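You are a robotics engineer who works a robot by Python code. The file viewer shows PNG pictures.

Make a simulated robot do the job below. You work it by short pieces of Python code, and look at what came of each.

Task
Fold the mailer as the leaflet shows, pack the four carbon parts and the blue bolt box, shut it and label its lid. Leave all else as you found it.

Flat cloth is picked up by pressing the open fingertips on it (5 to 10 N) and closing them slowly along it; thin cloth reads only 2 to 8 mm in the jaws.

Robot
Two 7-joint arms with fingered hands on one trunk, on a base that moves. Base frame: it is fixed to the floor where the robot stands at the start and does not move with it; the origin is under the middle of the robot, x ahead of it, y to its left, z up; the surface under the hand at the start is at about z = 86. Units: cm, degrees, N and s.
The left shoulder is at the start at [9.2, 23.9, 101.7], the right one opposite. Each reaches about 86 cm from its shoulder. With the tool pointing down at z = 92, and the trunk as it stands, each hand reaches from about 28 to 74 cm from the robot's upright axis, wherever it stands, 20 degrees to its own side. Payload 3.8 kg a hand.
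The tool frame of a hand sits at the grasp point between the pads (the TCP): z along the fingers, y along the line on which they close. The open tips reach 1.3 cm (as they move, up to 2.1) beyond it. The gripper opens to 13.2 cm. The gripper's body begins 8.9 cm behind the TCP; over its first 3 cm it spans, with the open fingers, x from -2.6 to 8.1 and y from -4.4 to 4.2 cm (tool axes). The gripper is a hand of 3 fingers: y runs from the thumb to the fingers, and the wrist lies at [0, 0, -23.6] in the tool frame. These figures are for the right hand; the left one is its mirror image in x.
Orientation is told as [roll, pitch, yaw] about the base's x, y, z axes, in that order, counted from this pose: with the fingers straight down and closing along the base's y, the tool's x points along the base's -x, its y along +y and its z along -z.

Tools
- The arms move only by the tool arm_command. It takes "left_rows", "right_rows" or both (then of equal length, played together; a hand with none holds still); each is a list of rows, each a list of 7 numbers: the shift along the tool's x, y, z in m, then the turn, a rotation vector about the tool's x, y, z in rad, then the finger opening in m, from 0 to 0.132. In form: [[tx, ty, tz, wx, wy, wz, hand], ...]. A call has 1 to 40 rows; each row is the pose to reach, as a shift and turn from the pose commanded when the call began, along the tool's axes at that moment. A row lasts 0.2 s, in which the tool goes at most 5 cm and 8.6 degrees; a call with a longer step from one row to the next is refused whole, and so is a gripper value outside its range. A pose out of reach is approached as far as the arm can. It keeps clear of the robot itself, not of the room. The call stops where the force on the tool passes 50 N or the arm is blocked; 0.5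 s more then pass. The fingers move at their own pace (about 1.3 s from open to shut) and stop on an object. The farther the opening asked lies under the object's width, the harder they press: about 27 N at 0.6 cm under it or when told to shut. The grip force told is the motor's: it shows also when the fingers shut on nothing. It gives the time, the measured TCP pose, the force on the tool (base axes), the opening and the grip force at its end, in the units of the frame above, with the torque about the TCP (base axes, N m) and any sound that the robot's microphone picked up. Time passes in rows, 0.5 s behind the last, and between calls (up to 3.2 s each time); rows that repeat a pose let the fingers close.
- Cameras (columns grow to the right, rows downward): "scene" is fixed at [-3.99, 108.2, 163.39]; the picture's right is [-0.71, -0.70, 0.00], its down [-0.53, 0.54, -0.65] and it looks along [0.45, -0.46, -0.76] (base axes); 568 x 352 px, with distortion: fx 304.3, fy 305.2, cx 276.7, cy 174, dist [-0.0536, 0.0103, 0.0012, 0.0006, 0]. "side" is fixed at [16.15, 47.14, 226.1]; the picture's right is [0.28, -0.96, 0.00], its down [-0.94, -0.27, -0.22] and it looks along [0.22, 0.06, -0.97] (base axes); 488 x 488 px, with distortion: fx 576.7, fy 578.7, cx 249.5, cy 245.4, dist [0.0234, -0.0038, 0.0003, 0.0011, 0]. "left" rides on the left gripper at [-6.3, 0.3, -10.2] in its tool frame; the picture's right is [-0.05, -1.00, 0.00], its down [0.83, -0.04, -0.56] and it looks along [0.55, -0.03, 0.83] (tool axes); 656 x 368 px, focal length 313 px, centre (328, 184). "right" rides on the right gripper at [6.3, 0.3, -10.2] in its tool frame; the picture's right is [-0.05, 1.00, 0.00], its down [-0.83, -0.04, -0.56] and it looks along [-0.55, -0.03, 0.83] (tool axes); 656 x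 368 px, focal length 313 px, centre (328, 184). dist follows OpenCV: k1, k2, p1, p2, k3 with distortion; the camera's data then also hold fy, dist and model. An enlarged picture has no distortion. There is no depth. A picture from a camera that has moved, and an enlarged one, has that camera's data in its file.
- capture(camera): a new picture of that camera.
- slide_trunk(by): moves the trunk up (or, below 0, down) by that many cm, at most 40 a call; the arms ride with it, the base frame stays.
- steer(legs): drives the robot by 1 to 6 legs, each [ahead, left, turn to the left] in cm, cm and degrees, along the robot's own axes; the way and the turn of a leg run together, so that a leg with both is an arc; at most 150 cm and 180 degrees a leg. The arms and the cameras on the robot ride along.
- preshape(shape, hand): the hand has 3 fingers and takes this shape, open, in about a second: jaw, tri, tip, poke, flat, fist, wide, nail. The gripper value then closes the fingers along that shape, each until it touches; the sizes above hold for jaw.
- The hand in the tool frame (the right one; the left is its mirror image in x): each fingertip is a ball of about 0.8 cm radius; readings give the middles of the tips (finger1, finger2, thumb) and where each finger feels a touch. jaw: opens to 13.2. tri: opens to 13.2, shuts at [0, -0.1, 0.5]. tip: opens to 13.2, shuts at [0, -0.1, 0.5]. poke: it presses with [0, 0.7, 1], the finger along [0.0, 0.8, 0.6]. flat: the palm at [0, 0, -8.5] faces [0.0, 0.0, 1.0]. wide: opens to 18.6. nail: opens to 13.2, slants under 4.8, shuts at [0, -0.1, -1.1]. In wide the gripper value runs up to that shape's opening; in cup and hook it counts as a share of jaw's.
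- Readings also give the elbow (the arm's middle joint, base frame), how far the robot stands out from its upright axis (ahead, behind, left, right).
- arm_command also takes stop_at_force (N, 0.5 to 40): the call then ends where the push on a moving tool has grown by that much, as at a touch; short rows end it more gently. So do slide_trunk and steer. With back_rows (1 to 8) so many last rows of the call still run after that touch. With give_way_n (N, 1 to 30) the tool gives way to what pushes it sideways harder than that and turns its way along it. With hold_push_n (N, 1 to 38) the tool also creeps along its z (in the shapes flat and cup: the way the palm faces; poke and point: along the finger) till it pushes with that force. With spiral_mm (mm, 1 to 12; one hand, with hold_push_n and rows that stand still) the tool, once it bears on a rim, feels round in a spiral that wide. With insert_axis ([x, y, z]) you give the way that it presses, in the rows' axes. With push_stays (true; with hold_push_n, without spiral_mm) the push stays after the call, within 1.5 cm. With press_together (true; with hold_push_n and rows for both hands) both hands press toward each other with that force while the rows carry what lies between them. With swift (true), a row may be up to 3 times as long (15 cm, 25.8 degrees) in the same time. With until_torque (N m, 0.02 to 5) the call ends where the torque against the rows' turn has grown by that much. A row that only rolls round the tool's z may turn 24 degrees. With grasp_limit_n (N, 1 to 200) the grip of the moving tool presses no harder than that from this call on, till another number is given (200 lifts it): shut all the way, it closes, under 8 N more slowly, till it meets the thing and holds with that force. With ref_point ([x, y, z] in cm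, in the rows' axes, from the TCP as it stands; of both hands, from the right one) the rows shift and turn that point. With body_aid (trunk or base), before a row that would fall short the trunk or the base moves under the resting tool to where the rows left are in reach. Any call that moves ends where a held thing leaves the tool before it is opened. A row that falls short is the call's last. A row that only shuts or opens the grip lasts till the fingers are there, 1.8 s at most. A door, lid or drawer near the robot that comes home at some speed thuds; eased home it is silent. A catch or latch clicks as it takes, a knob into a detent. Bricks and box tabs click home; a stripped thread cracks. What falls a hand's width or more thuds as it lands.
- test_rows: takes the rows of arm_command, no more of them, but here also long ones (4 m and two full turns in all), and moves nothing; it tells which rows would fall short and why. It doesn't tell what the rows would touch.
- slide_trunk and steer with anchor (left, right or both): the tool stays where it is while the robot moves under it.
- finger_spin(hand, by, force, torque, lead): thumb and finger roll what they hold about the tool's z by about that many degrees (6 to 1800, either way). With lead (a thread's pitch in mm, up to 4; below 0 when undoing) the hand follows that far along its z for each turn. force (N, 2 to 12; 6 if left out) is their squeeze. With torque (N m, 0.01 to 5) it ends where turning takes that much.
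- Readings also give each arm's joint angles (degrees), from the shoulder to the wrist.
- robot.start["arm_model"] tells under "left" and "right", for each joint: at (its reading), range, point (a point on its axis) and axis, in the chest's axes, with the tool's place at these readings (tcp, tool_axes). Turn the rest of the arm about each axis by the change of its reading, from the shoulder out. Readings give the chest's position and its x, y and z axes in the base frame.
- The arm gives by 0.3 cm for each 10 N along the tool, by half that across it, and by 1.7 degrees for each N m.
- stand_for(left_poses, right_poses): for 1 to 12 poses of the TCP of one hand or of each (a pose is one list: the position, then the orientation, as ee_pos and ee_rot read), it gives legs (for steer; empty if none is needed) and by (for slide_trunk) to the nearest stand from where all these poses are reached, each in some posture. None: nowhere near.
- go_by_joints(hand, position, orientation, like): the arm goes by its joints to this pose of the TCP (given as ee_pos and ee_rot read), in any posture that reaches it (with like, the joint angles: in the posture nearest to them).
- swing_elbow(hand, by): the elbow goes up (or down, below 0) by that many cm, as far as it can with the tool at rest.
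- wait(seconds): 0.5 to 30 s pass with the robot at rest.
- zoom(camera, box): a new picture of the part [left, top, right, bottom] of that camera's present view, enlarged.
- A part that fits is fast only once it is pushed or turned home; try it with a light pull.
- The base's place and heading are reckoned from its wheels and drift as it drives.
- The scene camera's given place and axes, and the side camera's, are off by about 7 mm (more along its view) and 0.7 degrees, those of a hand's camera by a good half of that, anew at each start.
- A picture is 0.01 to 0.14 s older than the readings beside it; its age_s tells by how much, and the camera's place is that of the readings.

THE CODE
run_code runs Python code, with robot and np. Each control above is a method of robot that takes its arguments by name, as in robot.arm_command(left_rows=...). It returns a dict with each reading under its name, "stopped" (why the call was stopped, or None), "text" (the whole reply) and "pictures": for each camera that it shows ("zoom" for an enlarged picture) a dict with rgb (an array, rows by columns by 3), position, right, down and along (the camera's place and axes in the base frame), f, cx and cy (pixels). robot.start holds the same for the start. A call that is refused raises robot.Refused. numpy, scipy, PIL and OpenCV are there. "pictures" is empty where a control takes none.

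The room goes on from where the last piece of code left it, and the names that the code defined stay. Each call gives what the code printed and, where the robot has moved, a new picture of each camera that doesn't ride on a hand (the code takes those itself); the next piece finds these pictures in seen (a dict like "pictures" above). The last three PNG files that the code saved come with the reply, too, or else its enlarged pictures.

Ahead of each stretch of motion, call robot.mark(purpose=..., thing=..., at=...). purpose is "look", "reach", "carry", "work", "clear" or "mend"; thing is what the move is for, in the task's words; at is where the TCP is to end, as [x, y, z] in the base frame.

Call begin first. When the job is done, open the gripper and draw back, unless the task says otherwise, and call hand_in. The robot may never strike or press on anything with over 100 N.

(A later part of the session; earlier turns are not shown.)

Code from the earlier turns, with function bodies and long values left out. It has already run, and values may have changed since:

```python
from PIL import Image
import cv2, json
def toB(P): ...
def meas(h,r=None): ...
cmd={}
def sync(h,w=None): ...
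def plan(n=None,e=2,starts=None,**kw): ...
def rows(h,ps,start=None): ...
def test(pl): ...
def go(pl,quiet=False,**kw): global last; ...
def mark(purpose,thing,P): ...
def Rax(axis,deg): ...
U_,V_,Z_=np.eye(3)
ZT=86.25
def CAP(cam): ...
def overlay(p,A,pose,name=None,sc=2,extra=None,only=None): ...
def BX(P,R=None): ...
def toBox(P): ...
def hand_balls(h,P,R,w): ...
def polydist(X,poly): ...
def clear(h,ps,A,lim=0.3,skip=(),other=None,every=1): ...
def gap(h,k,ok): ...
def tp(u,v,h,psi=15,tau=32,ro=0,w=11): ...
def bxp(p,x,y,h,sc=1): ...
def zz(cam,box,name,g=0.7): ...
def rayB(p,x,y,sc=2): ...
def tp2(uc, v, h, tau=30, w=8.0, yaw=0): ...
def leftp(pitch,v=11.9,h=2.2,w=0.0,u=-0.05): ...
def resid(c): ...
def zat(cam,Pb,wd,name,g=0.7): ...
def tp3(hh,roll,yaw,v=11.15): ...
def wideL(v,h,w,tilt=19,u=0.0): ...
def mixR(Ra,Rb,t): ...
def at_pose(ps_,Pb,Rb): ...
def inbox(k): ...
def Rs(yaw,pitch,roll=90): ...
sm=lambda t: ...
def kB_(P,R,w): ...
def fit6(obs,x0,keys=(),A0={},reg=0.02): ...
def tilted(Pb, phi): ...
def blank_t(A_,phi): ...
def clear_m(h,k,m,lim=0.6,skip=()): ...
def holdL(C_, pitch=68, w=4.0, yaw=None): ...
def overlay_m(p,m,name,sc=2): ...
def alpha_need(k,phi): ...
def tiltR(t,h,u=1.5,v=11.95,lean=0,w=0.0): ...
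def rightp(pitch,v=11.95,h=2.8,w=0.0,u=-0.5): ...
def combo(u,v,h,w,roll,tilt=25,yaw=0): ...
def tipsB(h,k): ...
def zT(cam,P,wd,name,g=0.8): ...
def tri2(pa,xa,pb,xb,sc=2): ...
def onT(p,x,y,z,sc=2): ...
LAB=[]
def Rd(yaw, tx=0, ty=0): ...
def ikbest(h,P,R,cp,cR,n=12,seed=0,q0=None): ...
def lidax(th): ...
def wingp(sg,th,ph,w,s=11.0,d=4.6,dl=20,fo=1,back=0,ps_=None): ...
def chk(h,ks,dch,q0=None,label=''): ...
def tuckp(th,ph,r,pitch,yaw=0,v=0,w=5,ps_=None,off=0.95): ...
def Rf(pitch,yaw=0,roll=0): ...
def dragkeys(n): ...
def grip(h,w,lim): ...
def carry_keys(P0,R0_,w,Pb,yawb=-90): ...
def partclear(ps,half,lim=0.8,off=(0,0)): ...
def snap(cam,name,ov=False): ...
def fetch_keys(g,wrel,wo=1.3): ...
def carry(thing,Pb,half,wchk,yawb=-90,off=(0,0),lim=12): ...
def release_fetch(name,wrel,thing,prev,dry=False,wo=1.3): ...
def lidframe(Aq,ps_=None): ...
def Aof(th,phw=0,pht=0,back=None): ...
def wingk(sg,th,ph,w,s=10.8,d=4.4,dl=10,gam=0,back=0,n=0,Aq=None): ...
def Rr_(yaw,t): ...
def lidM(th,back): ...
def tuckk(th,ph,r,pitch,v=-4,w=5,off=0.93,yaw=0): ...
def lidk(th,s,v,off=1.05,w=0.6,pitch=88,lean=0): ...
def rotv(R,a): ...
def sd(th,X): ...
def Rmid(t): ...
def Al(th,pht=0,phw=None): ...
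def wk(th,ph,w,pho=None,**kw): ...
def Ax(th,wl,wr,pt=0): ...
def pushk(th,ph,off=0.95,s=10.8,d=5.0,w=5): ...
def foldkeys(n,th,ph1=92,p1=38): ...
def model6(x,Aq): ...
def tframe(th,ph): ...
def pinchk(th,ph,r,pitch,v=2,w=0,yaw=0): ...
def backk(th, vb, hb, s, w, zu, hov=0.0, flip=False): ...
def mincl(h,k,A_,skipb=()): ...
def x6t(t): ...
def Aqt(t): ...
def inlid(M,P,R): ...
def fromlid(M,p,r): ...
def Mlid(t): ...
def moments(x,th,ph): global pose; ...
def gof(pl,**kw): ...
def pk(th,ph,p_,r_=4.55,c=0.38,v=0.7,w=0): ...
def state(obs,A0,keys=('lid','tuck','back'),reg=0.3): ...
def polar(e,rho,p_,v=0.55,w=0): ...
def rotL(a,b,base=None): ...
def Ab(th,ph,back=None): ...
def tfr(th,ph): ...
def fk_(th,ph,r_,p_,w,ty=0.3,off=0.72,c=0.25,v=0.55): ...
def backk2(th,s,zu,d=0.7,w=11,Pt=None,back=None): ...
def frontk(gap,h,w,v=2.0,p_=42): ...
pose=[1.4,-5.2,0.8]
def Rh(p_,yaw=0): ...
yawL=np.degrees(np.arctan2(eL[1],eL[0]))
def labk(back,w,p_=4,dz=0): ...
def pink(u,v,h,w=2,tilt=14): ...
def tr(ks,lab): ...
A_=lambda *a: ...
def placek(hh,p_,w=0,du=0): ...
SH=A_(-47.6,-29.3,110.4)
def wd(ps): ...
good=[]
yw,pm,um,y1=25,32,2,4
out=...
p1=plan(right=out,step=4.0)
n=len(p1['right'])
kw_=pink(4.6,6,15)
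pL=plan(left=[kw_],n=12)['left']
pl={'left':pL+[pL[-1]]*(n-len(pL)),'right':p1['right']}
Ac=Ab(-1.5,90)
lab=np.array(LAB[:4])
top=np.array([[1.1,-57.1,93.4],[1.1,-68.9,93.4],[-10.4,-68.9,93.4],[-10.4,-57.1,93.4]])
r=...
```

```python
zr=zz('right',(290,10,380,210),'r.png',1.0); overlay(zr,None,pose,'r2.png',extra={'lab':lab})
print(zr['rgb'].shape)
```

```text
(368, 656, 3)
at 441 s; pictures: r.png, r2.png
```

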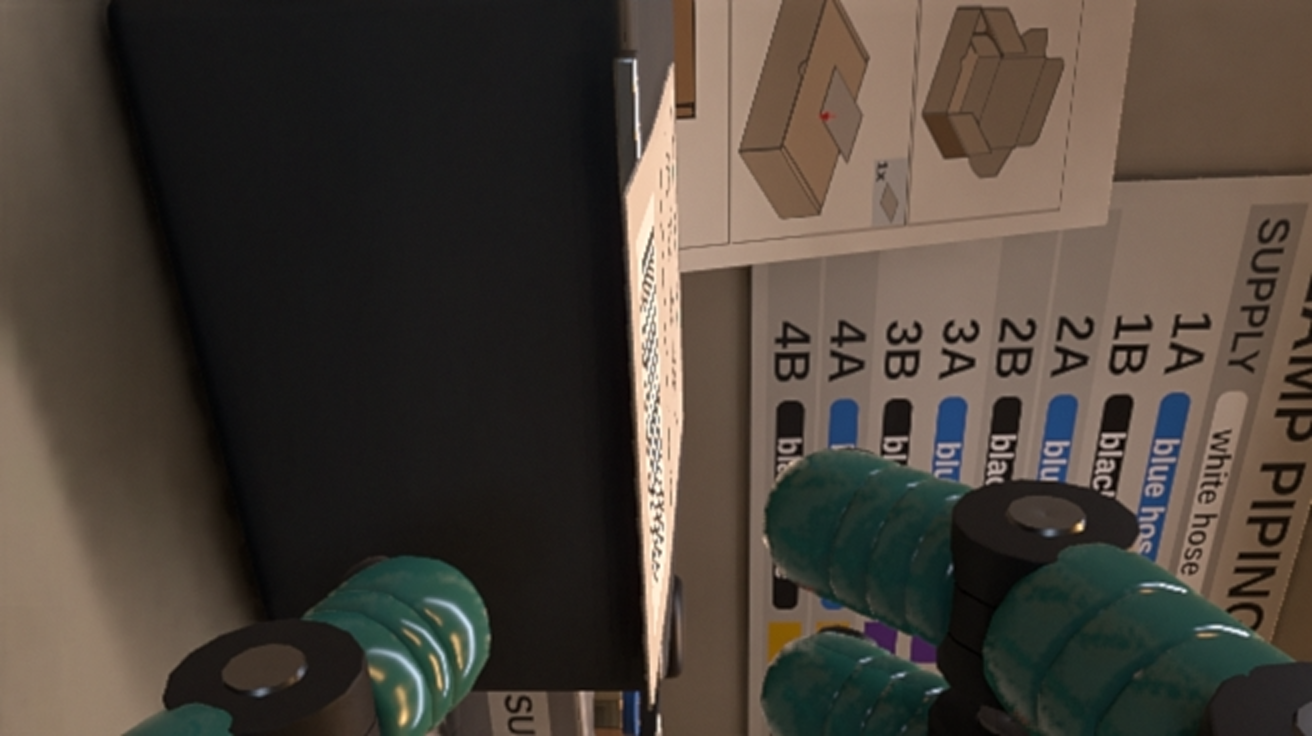

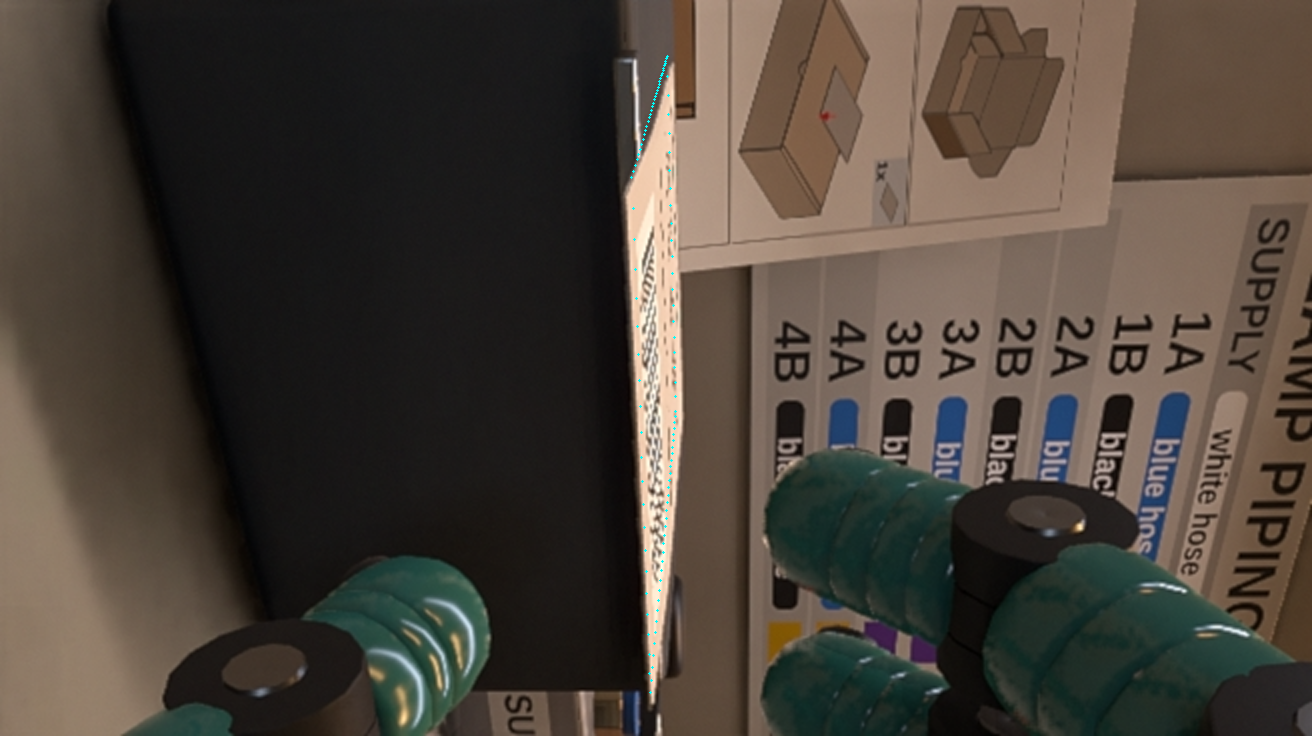

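```python
sync('right',3)
kg=labk(0,1.8); kg[0]=kg[0]+A_(0,-0.1,-0.02)
pl=plan(right=[kg],n=5); pl['right'].append([kg[0],kg[1],0])
r=test(pl)
mark('reach','label',kg[0])
r=gof(pl,grasp_limit_n=10)
print(r['right_fingertips'])
pr_=CAP('right'); overlay(pr_,None,pose,'r.png',extra={'lab':lab})
zc=zT('scene',(-9,-63,93),70,'s.png',0.9)
```

```text
6 rows: every row is in reach
right fingertips at the last pose, as now bent (base frame): [[46.0, 9.8, 95.8], [47.0, 7.6, 95.8], [46.1, 8.5, 91.1]]
t 443.9 stopped: None
left B [  7.36   0.81 102.19] rot [-13.3, 0.1, 113.6] F [0.3, 0.5, 0.0] T [0.0, 0.0, 0.0] w 2.16 gf 0.0 ('q', [128.3, 44.5, -83.8, 72.7, 97.6, -86.5, -122.2])
right B [-12.03 -63.26  93.57] rot [86.1, 0.1, -66.3] F [-0.1, 1.4, 0.4] T [0.04, 0.03, 0.01] w 0.0 gf 10.4 ('q', [84.8, 123.7, -123.0, 112.0, 90.9, 56.3, 4.1])
  > right_touch: [[1.12, 0.04, 0.59], [-1.26, -0.03, 0.46], [-0.02, -0.06, 0.34]]
  > right joints allow a turn about the tool's z of: [160.0, -170.0]
[[1.17, 0.57, 0.47], [-1.13, 0.62, 0.56], [-0.07, -0.87, 0.33]]
at 444 s; pictures: scene, side, r.png, s.png
```

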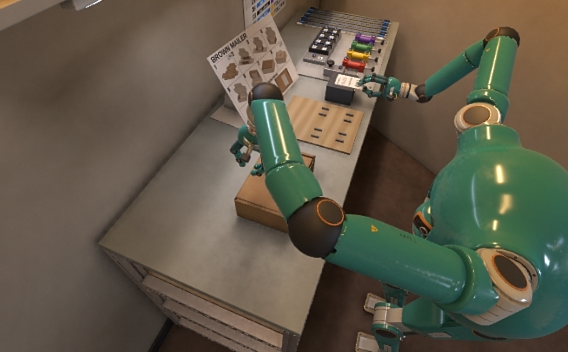

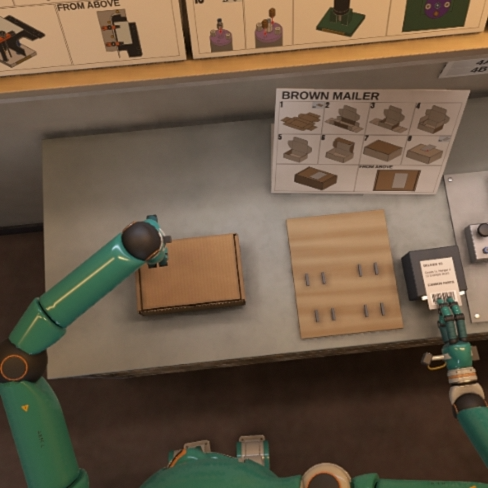

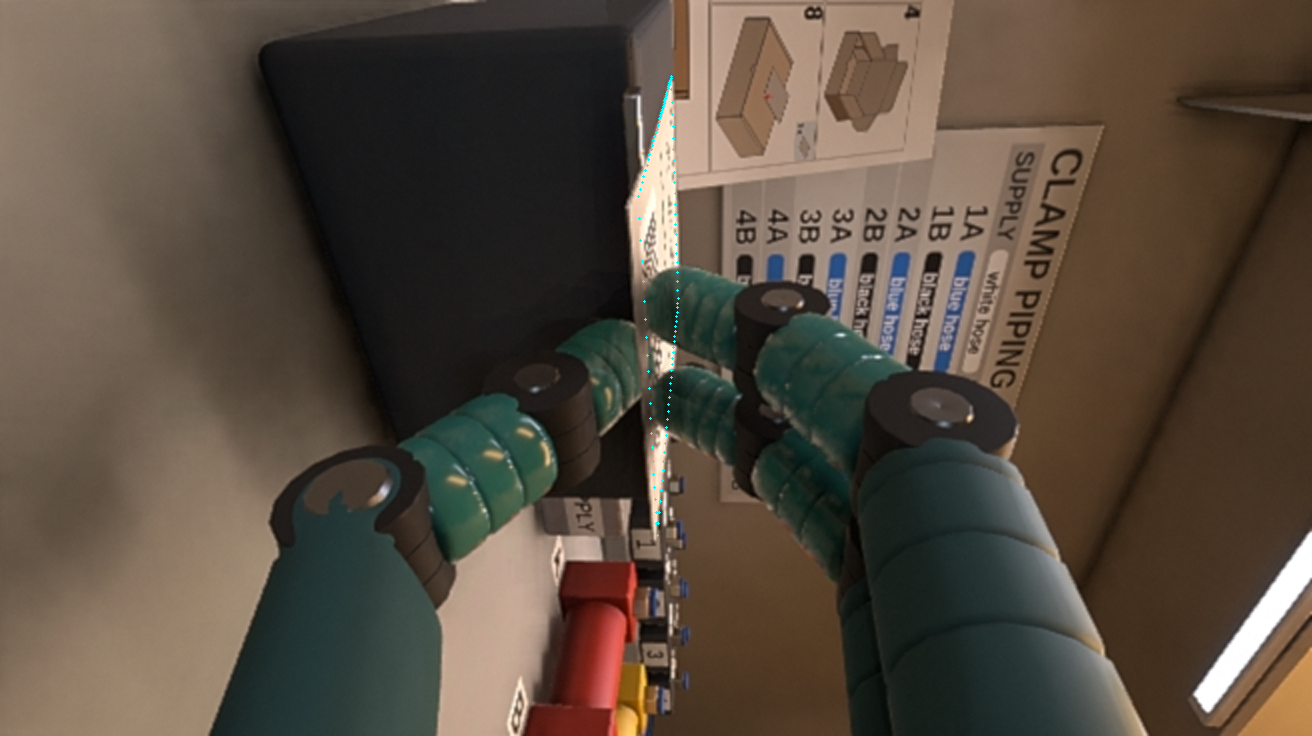

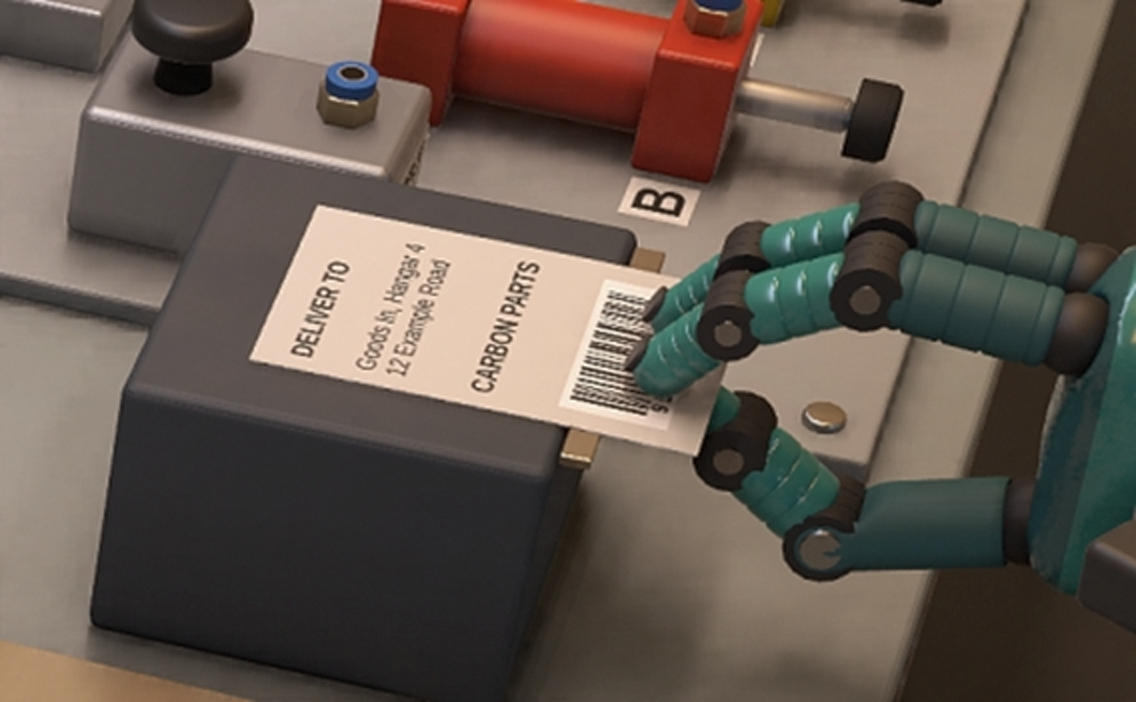

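```python
k1=[kg[0]+A_(-0.2,0,1.5),kg[1],0]; k2=[kg[0]+A_(-0.5,1.0,6.0),Rh(6,yawL+2),0]
pl=plan(right=[k1,k2],n=7); r=test(pl)
mark('carry','label',placek(10.5,15)[0])
r=gof(pl,stop_at_force=8)
pr_=CAP('right'); Image.fromarray(cv2.resize(pr_['rgb'],None,fx=2,fy=2,interpolation=cv2.INTER_CUBIC)).save('r.png')
zc=zT('scene',(-9,-63,96),80,'s.png',0.9)
```

```text
7 rows: every row is in reach
right fingertips at the last pose, as now bent (base frame): [[45.1, 10.5, 100.0], [46.1, 8.3, 100.0], [45.3, 9.3, 98.7]]
t 446.9 stopped: None
left B [  7.35   0.79 102.2 ] rot [-13.4, 0.1, 113.5] F [0.1, 0.1, -0.1] T [-0.03, -0.02, -0.03] w 2.16 gf 0.1 ('q', [128.3, 44.5, -83.8, 72.7, 97.7, -86.6, -122.2])
right B [-12.64 -62.07  99.48] rot [83.8, -0.2, -64.4] F [0.2, -0.4, 0.6] T [0.0, -0.02, 0.03] w 0.0 gf 10.5 ('q', [82.3, 135.0, -110.8, 117.6, 83.9, 43.7, 12.3])
  > right_touch: [[1.14, -0.16, 0.54], [-1.23, -0.03, 0.36], [0.05, -0.03, 0.4]]
  > right joints allow a turn about the tool's z of: [160.0, -200.0]
at 447 s; pictures: scene, side, r.png, s.png
```

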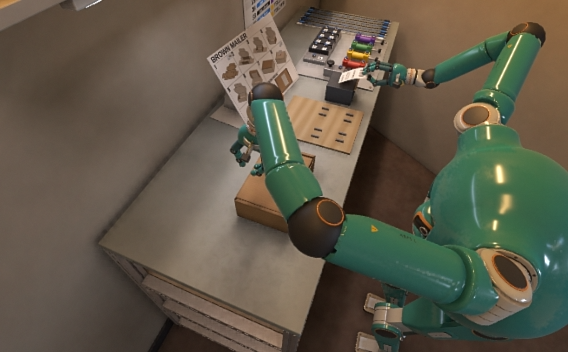

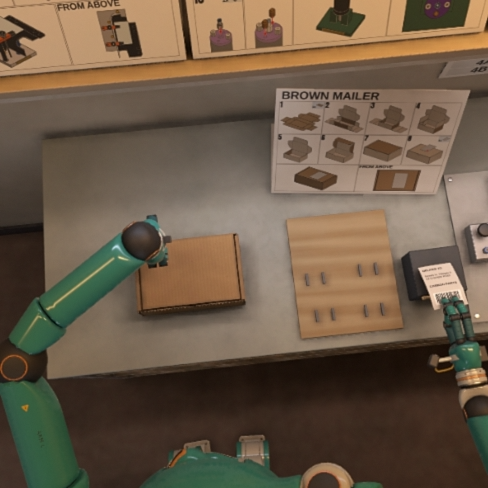

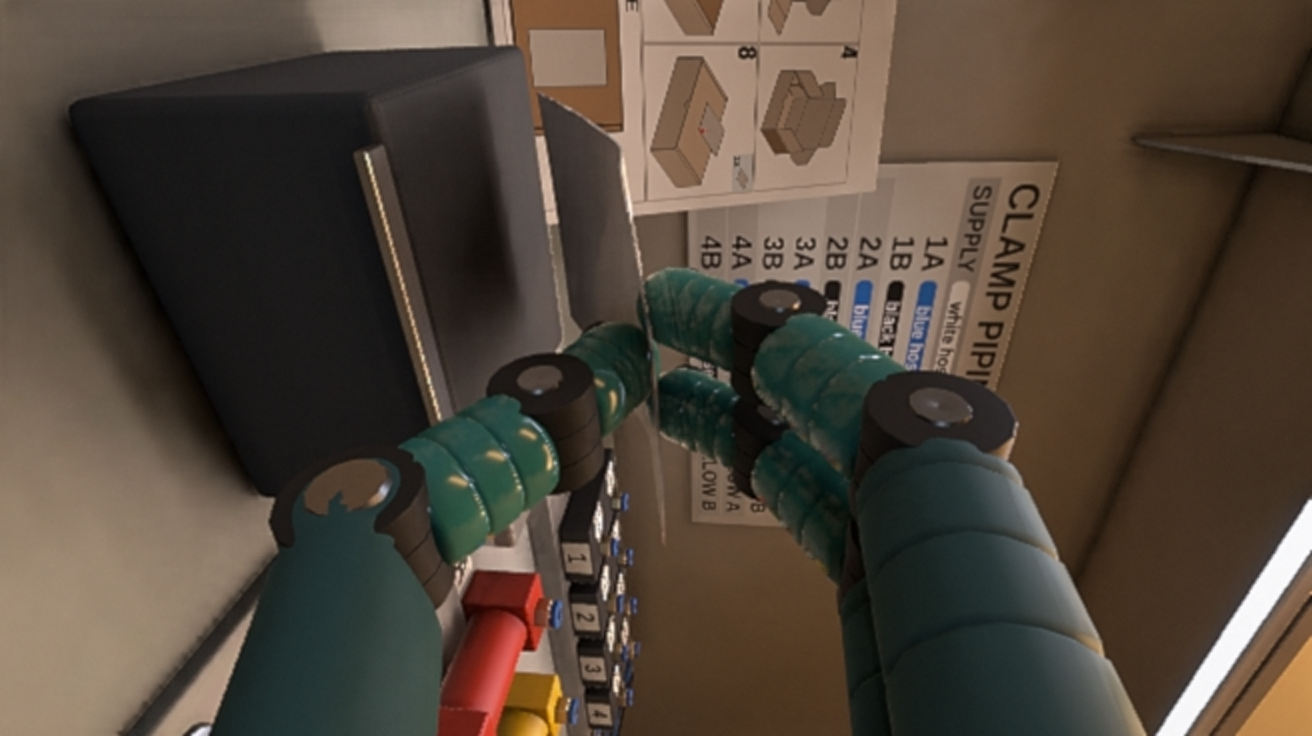

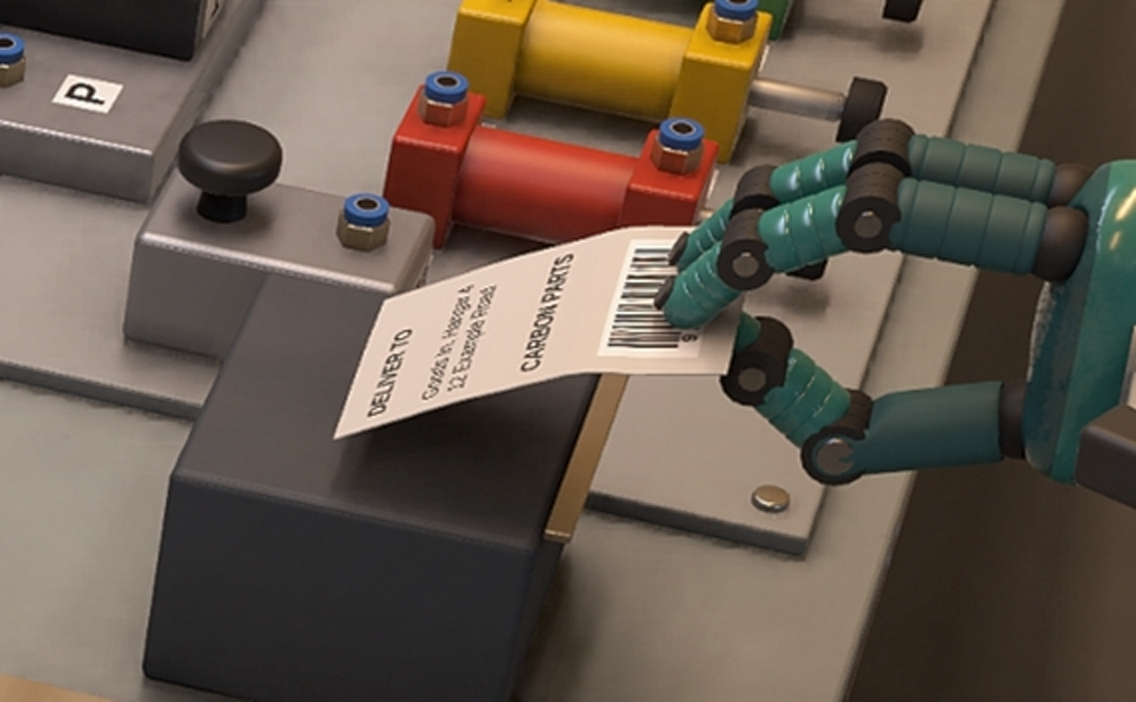

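```python
kh=placek(16.0,10,du=1.0)
for yw in (25,15,5):
    back=[[A_(-5,-47,105),Rh(16,yw*0.8),0],[A_(2.5,-28,106.5),Rh(22,yw*0.7),0],[A_(0.5,-14,105),Rh(17,yw*0.2),0],kh]
    p2=plan(right=back,step=3.5); p3=plan(right=[placek(12.5,10,du=1.0),placek(10.3,20,du=0.3),[placek(10.8,20,du=-3.5)[0],Rh(20,pose[2]),2]],starts={'right':kh})
    r=robot.test_rows(right_rows=rows('right',p2['right']+p3['right'])); print(yw,len(p2['right']),round(wd(p2['right']),1),r['text'].split('\n')[0][:250])
```

```text
25 20 28.1 every row is in reach
15 20 28.3 right hand would fall short: row 11, 12, 13, 14, 15, 16, 17, 18, 19, 20, 21, 22, 23, 24, 25, 26 (row 11: joint 2, 5 at its end (1 is at the shoulder); short by 2.2 cm and 1.0 degrees; another posture of the arm reaches the last pose; with body_aid th
5 20 26.9 right hand would fall short: row 9, 10, 11, 12, 13, 14, 15, 16, 17, 18, 19, 20, 21, 22, 23, 24, 25, 26 (row 9: joint 2, 5 at its end (1 is at the shoulder); short by 0.8 cm and 1.0 degrees; another posture of the arm reaches the last pose; with body_
at 447 s; pictures: scene, side
```

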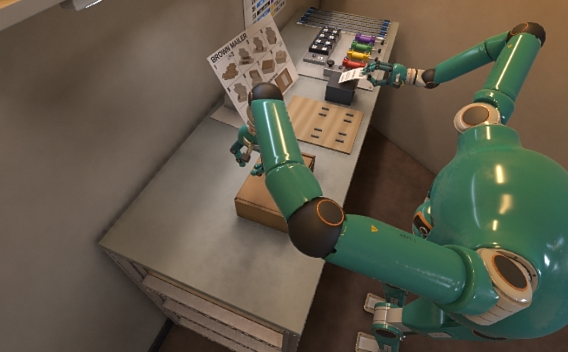

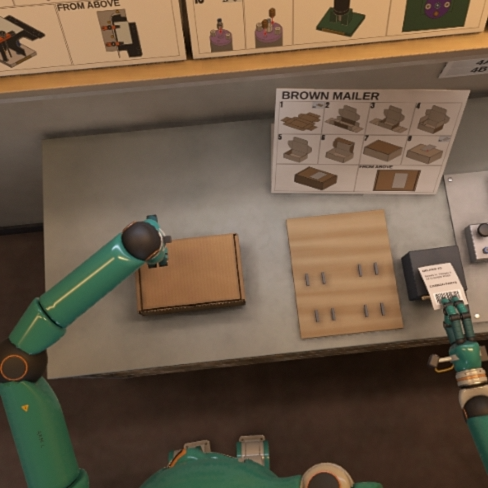

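```python
res={}
for yw in (21,25,29,33,37):
    back=[[A_(-5,-47,105),Rh(16,yw*0.8),0],[A_(2.5,-28,106.5),Rh(22,yw*0.7),0],[A_(0.5,-14,105),Rh(17,yw*0.2),0],kh]
    p2=plan(right=back,step=3.5); p3=plan(right=[placek(12.5,10,du=1.0),placek(10.3,20,du=0.3)],starts={'right':kh})
    r=robot.test_rows(right_rows=rows('right',p2['right']+p3['right'])); ok='every row' in r['text']; res[yw]=(ok,p2); print(yw,ok,round(wd(p2['right']),1))
clear('right',res[29][1]['right'],Ac,lim=2,other=cmd['left'])
if res[25][0] and res[29][0] and res[33][0]:
    mark('carry','label',placek(10.5,15)[0])
    r=gof(res[29][1])
    pr_=CAP('right'); Image.fromarray(cv2.resize(pr_['rgb'],None,fx=2,fy=2,interpolation=cv2.INTER_CUBIC)).save('r.png')
    pl_=CAP('left'); overlay(pl_,Ac,pose,'l.png',only=('lid',))
    zt=zT('side',(2,-7,98),110,'t.png',0.9)
```

```text
21 True 28.1
25 True 28.1
29 True 28.1
33 True 28.1
37 True 28.1
t 452.4 stopped: None
left B [  7.34   0.78 102.2 ] rot [-13.4, 0.1, 113.5] F [-0.3, 0.0, 0.4] T [0.0, -0.01, 0.01] w 2.16 gf 0.1 ('q', [128.3, 44.5, -83.8, 72.7, 97.6, -86.5, -122.2])
right B [ -2.57  -7.05 102.03] rot [79.8, 0.0, -66.9] F [0.9, -0.1, 0.6] T [0.01, 0.04, -0.02] w 0.0 gf 10.3 ('q', [127.7, 38.2, -102.3, 132.1, 21.4, -108.0, 124.6])
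  > right_touch: [[1.12, -0.16, 0.3], [-1.2, -0.02, 0.4], [0.01, -0.07, 0.43]]
  > right joints allow a turn about the tool's z of: [150.0, -340.0]
at 452 s; pictures: scene, side, r.png, l.png, t.png
```

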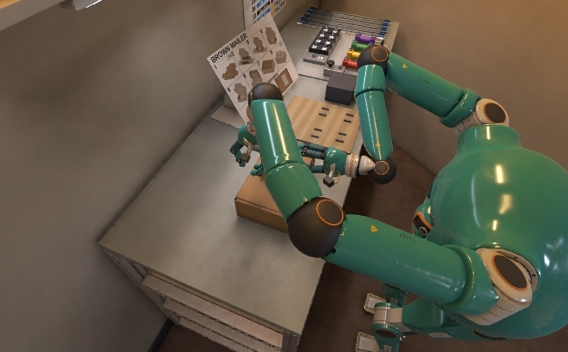

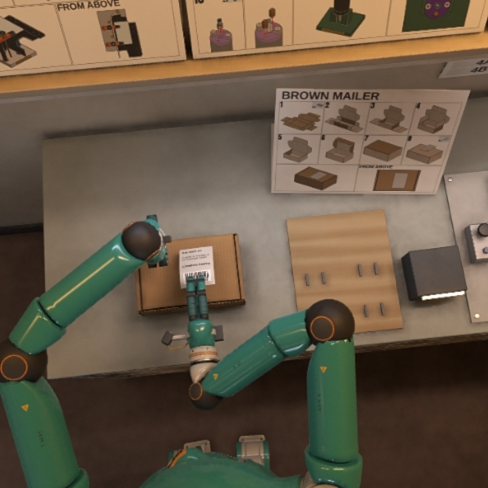

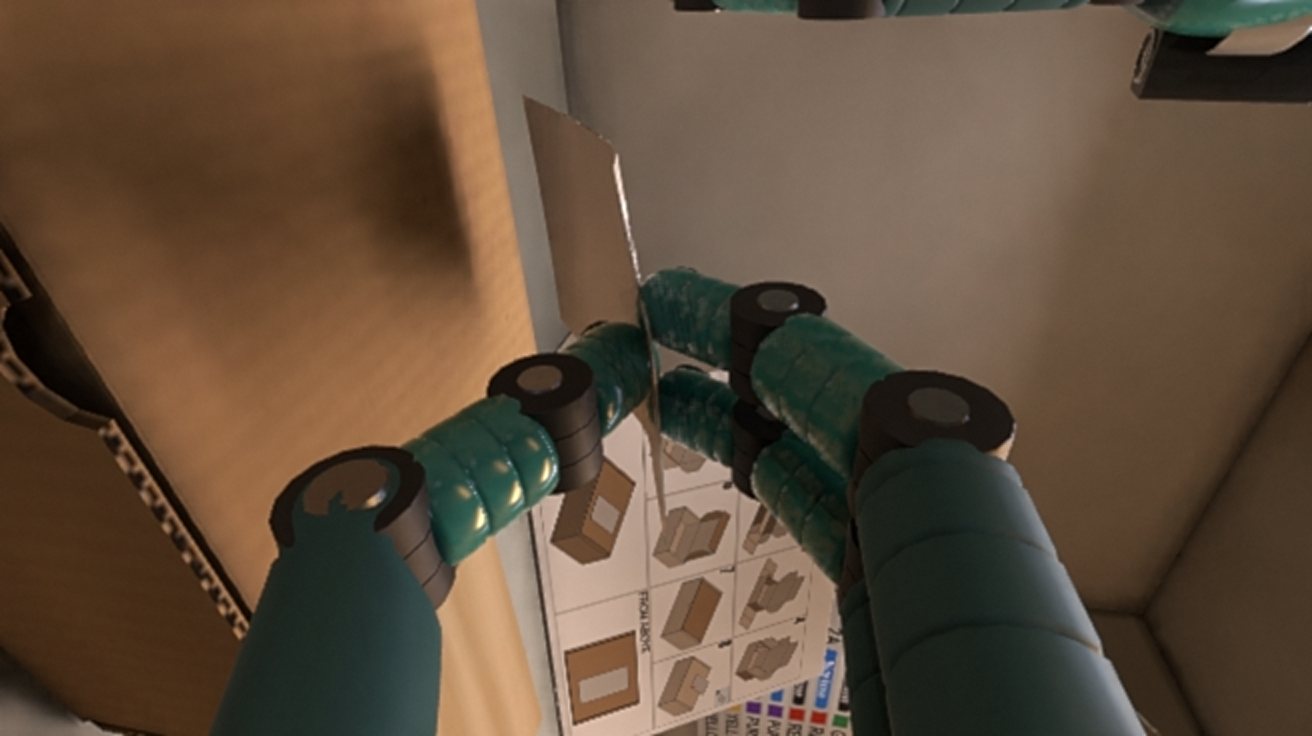

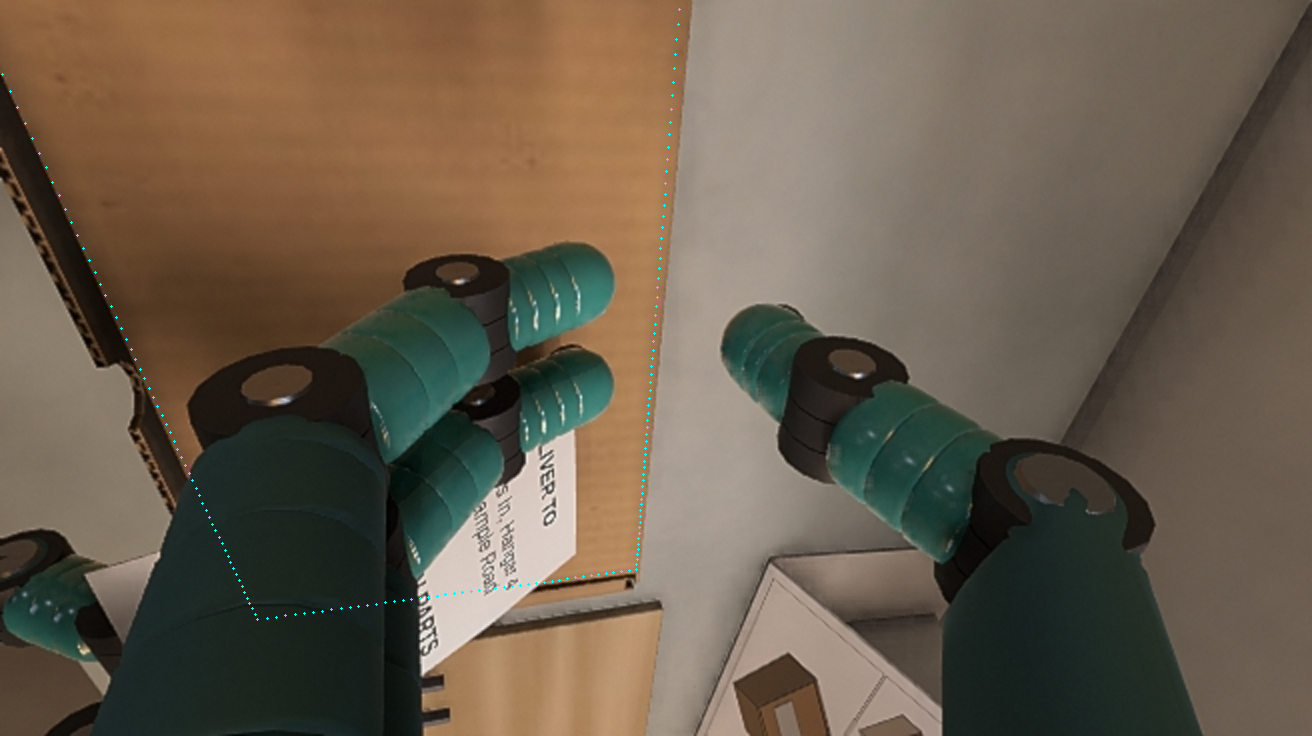

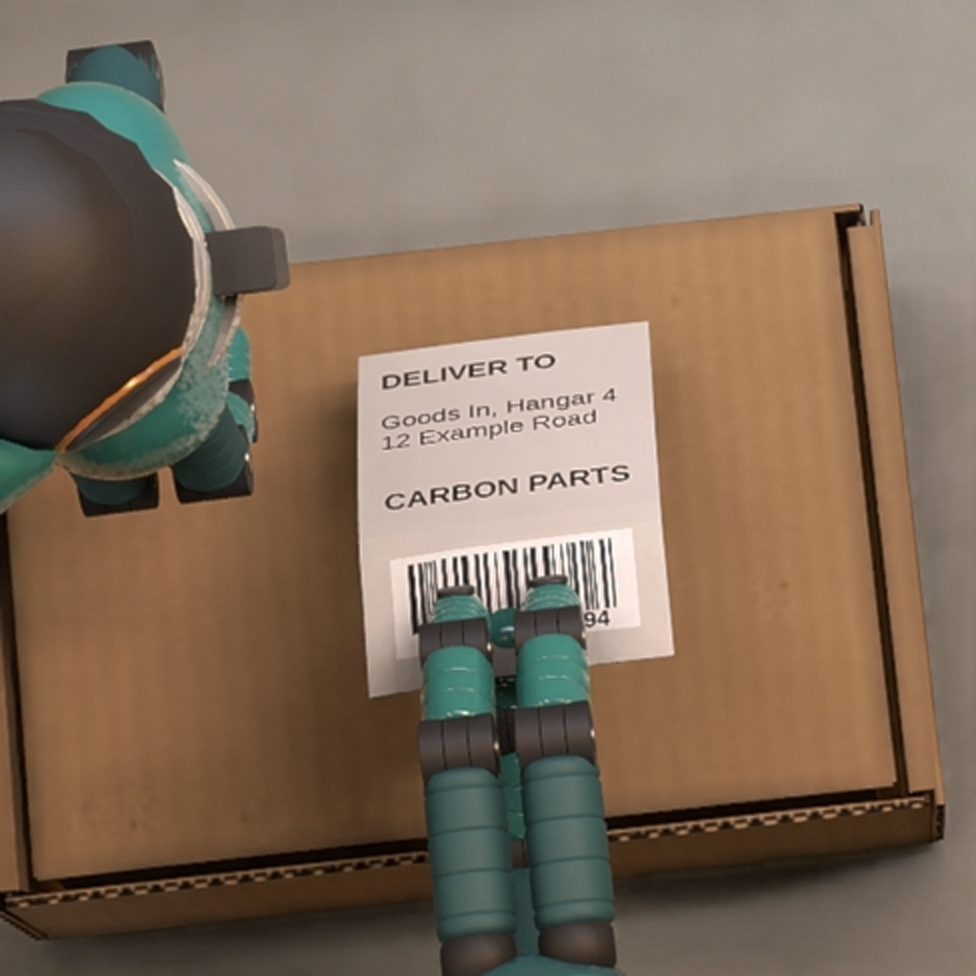

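```python
FL=tri2(zt,(359,356),pr_,(524,96)); FR=tri2(zt,(648,322),pl_,(575,553)); FR2=tri2(pr_,(560,318),pl_,(575,553)); NL=tri2(zt,(370,697),pl_,(86,574)); NR=tri2(zt,(674,655),pr_,(665,540))
for n_,c in zip(('FL','FR','FR2','NL','NR'),(FL,FR,FR2,NL,NR)): print(n_,toBox(c[0]).round(2),c[1])
for n_,xy,h_ in (('hingeR',(835,208),7.9),('creaseR',(895,789),7.5),('creaseL',(35,880),7.5),('hinge mid',(290,264),7.9),('outer back R',(878,210),7.9),('outer front R',(942,803),7.9)): print(n_,toBox(onT(zt,*xy,ZT+h_)).round(2))
print('L cam hinge',toBox(onT(pl_,638,575,ZT+7.9)).round(2),toBox(onT(pl_,693,0,ZT+7.9)).round(2),'crease',toBox(onT(pl_,0,70,ZT+7.5)).round(2),toBox(onT(pl_,190,480,ZT+7.5)).round(2))
P,R=meas('right'); print('pinch',toBox(P+R@A_(0,-0.05,0.45)).round(2),cmd['right'][0]-P)
```

```text
FL [ 4.94  1.43 10.41] 0.18
FR [ 4.94 -6.18 10.45] 0.03
FR2 [ 4.95 -5.96 10.61] 0.05
NL [-4.91  1.39 15.6 ] 0.15
NR [-4.68 -6.11 15.98] 0.22
hingeR [  8.04 -11.33   7.9 ]
creaseR [ -7.51 -11.16   7.5 ]
creaseL [-7.24 11.2   7.5 ]
hinge mid [8.21 3.18 7.9 ]
outer back R [  7.85 -12.46   7.9 ]
outer front R [ -8.06 -12.33   7.9 ]
L cam hinge [  8.11 -11.35   7.9 ] [ 8.35 11.03  7.9 ] crease [-7.22  8.86  7.5 ] [-7.27 -3.44  7.5 ]
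pinch [-3.56 -1.79 15.65] [-0.04 -0.23  0.35]
at 452 s; pictures: none, as the robot has not moved
```

```python
sync('right',0); P0,R0r,_=cmd['right']; c0=toBox(P0+R0r@A_(0,-0.05,0.45))
def pk2(u,h_,p_,w=0,lift=0):
    R=Rax(Z_,-0.5)@Rax(lidframe(Ac)[3],p_-10.2)@R0r
    return [BX((u,c0[1]+0.4,h_))-R@A_(0,-0.05,0.45)+lift*R[:,1],R,w]
ks=[pk2(-2.75,14.2,10.2),pk2(-2.75,13.05,10.5),pk2(-3.2,11.9,17),pk2(-3.55,10.8,25)]
pR=plan(right=ks,n=11)['right']
kLh=pink(4.2,-2.03,11.3)
pL=[cmd['left']]*3+plan(left=[pink(4.6,1,13.8),kLh],n=8)['left']
print([gap('left',a,b)[0] for a,b in zip(pL,pR)],gap('left',pink(4.2,-2.03,8.8),pR[-1]))
clear('right',pR,Ac,lim=0.8)
pl={'left':pL,'right':pR}; test(pl)
mark('carry','label',pR[-1][0])
r=gof(pl)
pr_=CAP('right'); Image.fromarray(cv2.resize(pr_['rgb'],None,fx=2,fy=2,interpolation=cv2.INTER_CUBIC)).save('r.png')
tgt=np.array([BX(p) for p in ((5.75,1.77,7.85),(5.75,-5.83,7.85),(-5.65,-5.83,7.6),(-5.65,1.77,7.6))])
pl_=CAP('left'); overlay(pl_,Ac,pose,'l.png',only=('lid',),extra={'t':tgt})
zt=zT('side',(2,-7,96),110,'t.png',0.9); overlay(zt,None,pose,'t.png',extra={'t':tgt})
```

```text
[np.float64(5.21), np.float64(5.11), np.float64(5.51), np.float64(5.61), np.float64(5.24), np.float64(4.71), np.float64(4.36), np.float64(4.16), np.float64(3.64), np.float64(3.22), np.float64(3.02)] (np.float64(1.87), 'f1pip', 'f1tip')
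right 9 [-3.9 -1.4 11.1] ['front/thdip+ 0.8']
right 10 [-3.9 -1.4 11. ] ['front/thdip+ 0.7']
11 rows: every row is in reach
left fingertips at the last pose, as now bent (base frame): [[40.6, 67.9, 97.6], [41.6, 65.7, 97.6], [44.4, 68.3, 98.5]]
right fingertips at the last pose, as now bent (base frame): [[33.6, 65.7, 97.5], [34.5, 63.5, 97.6], [33.4, 64.3, 96.5]]
t 455.1 stopped: None
left B [ 7.23 -7.3  98.49] rot [-13.4, 0.1, 113.5] F [0.4, 0.1, -0.1] T [0.02, 0.03, 0.01] w 2.16 gf 0.1 ('q', [127.5, 32.0, -84.6, 64.8, 95.8, -84.2, -118.0])
right B [-2.58 -6.72 97.3 ] rot [65.0, -0.3, -67.4] F [0.7, -0.3, -0.4] T [0.01, -0.01, 0.01] w 0.0 gf 10.1 ('q', [125.0, 39.8, -97.6, 128.9, 33.3, -98.7, 121.2])
  > right_touch: [[1.08, -0.09, 0.48], [-1.2, 0.06, 0.39], [0.07, -0.11, 0.43]]
  > left joints allow a turn about the tool's z of: [50.0, -290.0]
  > right joints allow a turn about the tool's z of: [150.0, -330.0]
at 455 s; pictures: scene, side, r.png, l.png, t.png
```

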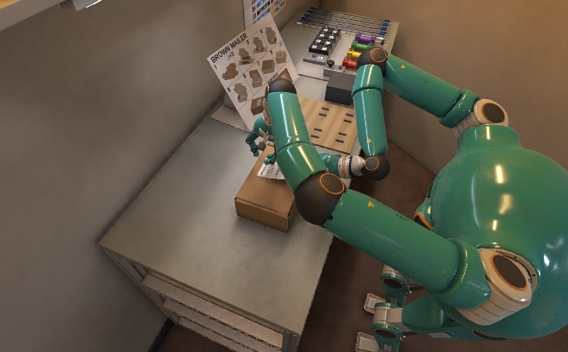

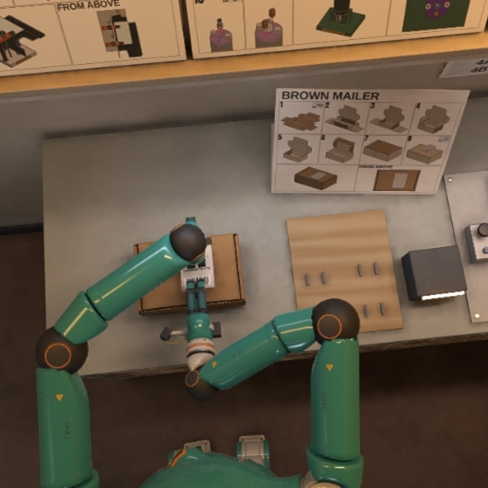

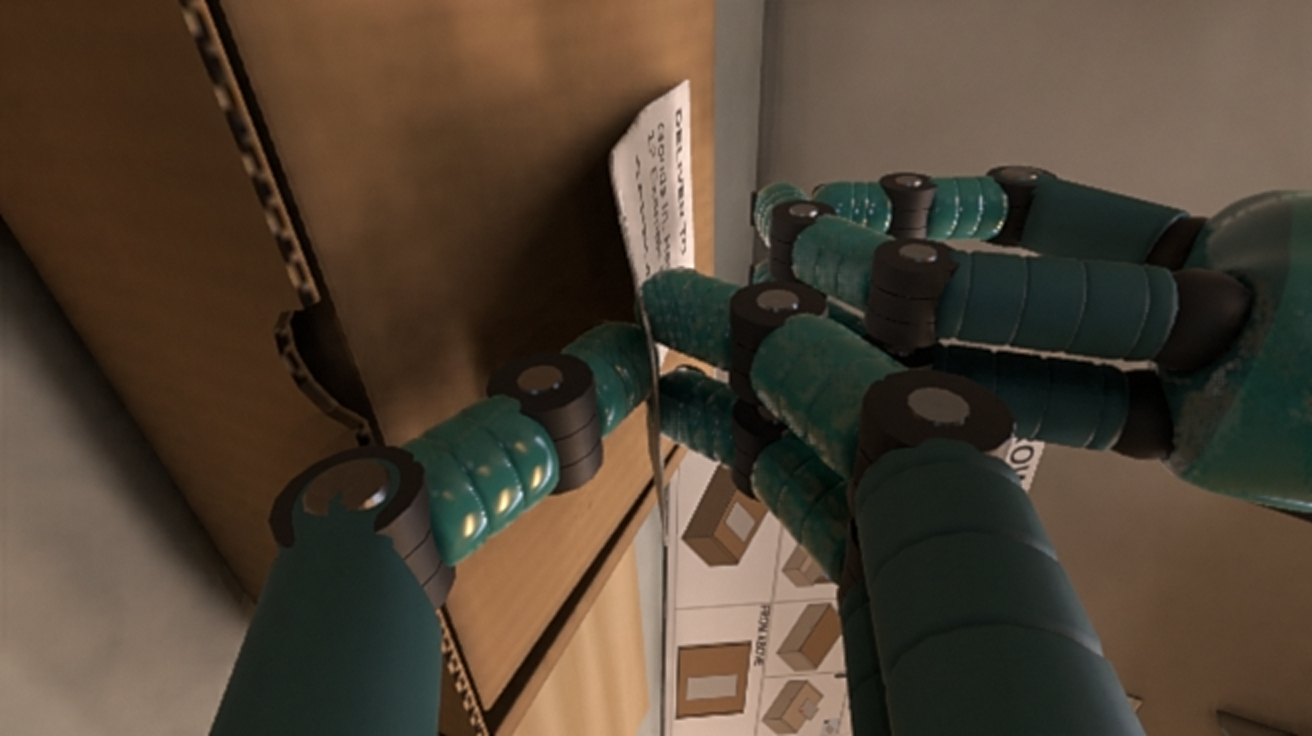

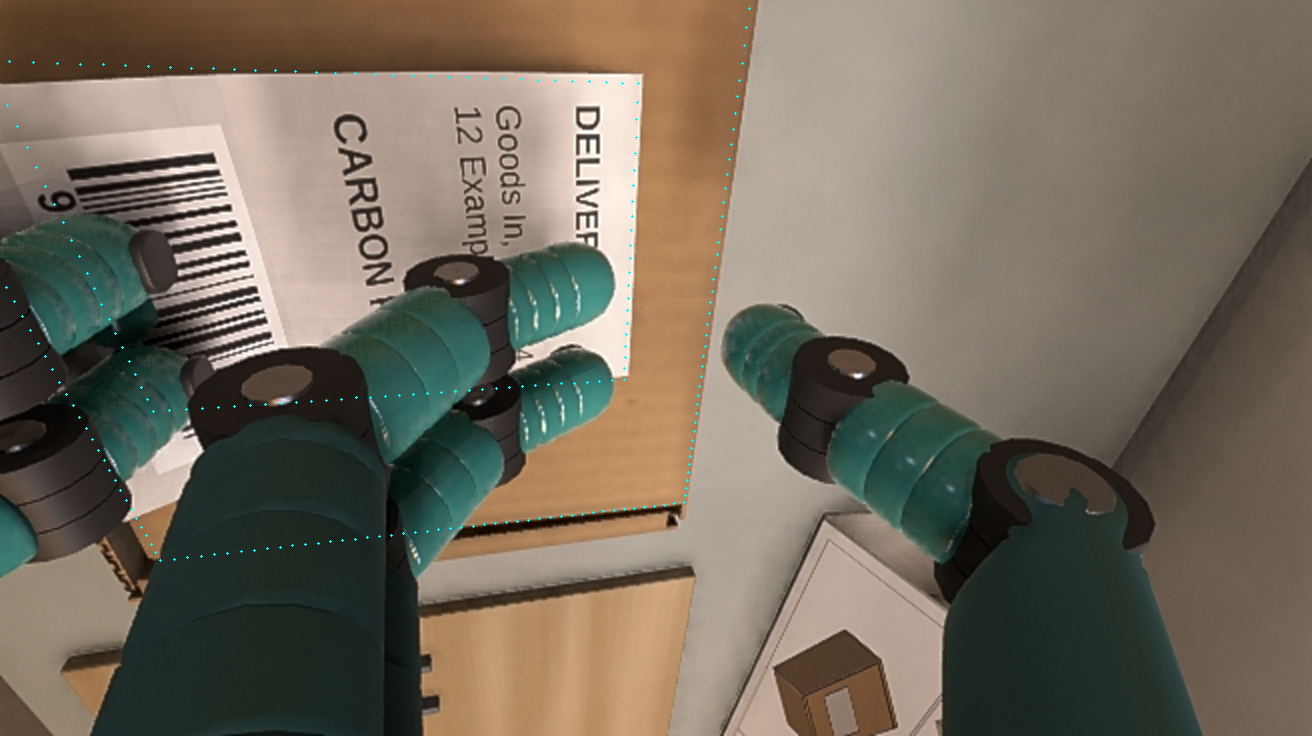

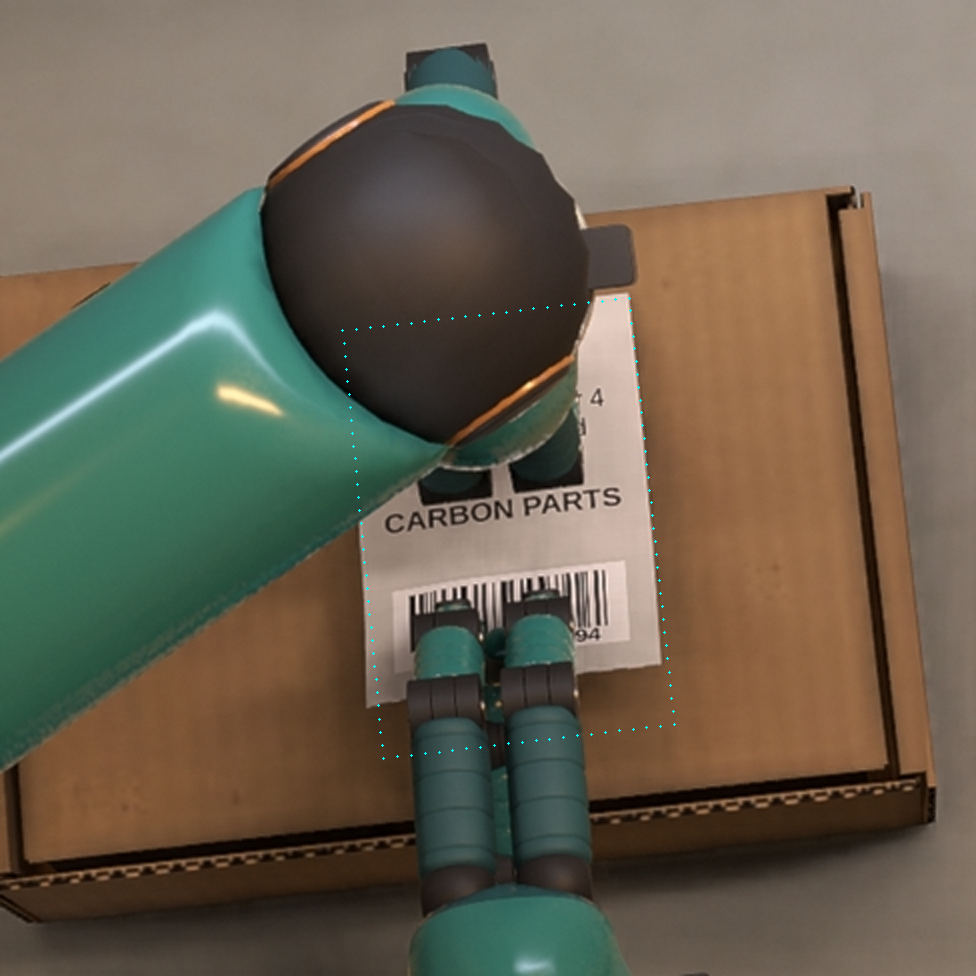

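```python
kLp=pink(4.1,-2.03,8.85)
mark('work','label',pink(4.2,-2.03,8.3)[0])
r=gof(plan(left=[kLp],n=4,e=1))
r=go({'left':[cmd['left']]*5},hold_push_n=6,push_stays=True)
P,R=meas('left'); print([toBox(P+R@np.array(f)).round(2) for f in r['left_fingertips']])
pr_=CAP('right'); Image.fromarray(cv2.resize(pr_['rgb'],None,fx=2,fy=2,interpolation=cv2.INTER_CUBIC)).save('r.png')
pl_=CAP('left'); overlay(pl_,Ac,pose,'l.png',only=('lid',),extra={'t':tgt})
```

```text
t 456.4 stopped: None
left B [ 7.08 -7.23 96.02] rot [-13.3, 0.1, 113.6] F [-0.5, 0.7, 0.5] T [0.03, 0.01, 0.01] w 2.16 gf 0.0 ('q', [125.7, 31.9, -86.6, 66.6, 95.2, -81.3, -116.6])
right B [-2.55 -6.71 97.3 ] rot [65.0, -0.3, -67.4] F [-1.0, 0.0, 0.5] T [0.01, -0.01, 0.03] w 0.0 gf 10.4 ('q', [124.7, 39.6, -97.8, 128.7, 33.0, -98.6, 121.3])
  > right_touch: [[1.13, -0.12, 0.42], [-1.19, 0.03, 0.41], [-0.04, -0.13, 0.43]]
  > left joints allow a turn about the tool's z of: [50.0, -290.0]
  resync left off by [-0.1  -0.02 -0.15] 1.0
t 457.6 stopped: None
left B [ 7.05 -7.17 95.87] rot [-13.2, 0.1, 113.6] F [-2.6, -0.2, 5.8] T [0.01, 0.1, -0.02] w 2.11 gf 0.1 ('q', [125.3, 31.7, -86.5, 66.1, 95.1, -81.2, -116.8])
right B [-2.58 -6.72 97.3 ] rot [65.1, -0.3, -67.5] F [0.6, 0.8, 0.6] T [0.06, -0.03, 0.01] w 0.0 gf 10.4 ('q', [124.6, 39.6, -97.8, 128.6, 33.0, -98.5, 121.3])
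  > left_mean force: [-1.33, -0.42, 3.53]
  > left_still pressing with: 6
  > left_touch: [[-1.23, 1.61, 1.4], [1.01, 1.57, 1.42], -]
  > right_mean force: [0.67, -0.13, -0.27]
  > right_touch: [[1.12, -0.07, 0.4], [-1.22, -0.09, 0.43], [0.01, -0.13, 0.43]]
  > left joints allow a turn about the tool's z of: [50.0, -290.0]
[array([ 3.99, -0.87,  8.72]), array([ 4.03, -3.26,  8.72]), array([ 7.6 , -2.01,  9.61])]
at 458 s; pictures: scene, side, r.png, l.png
```

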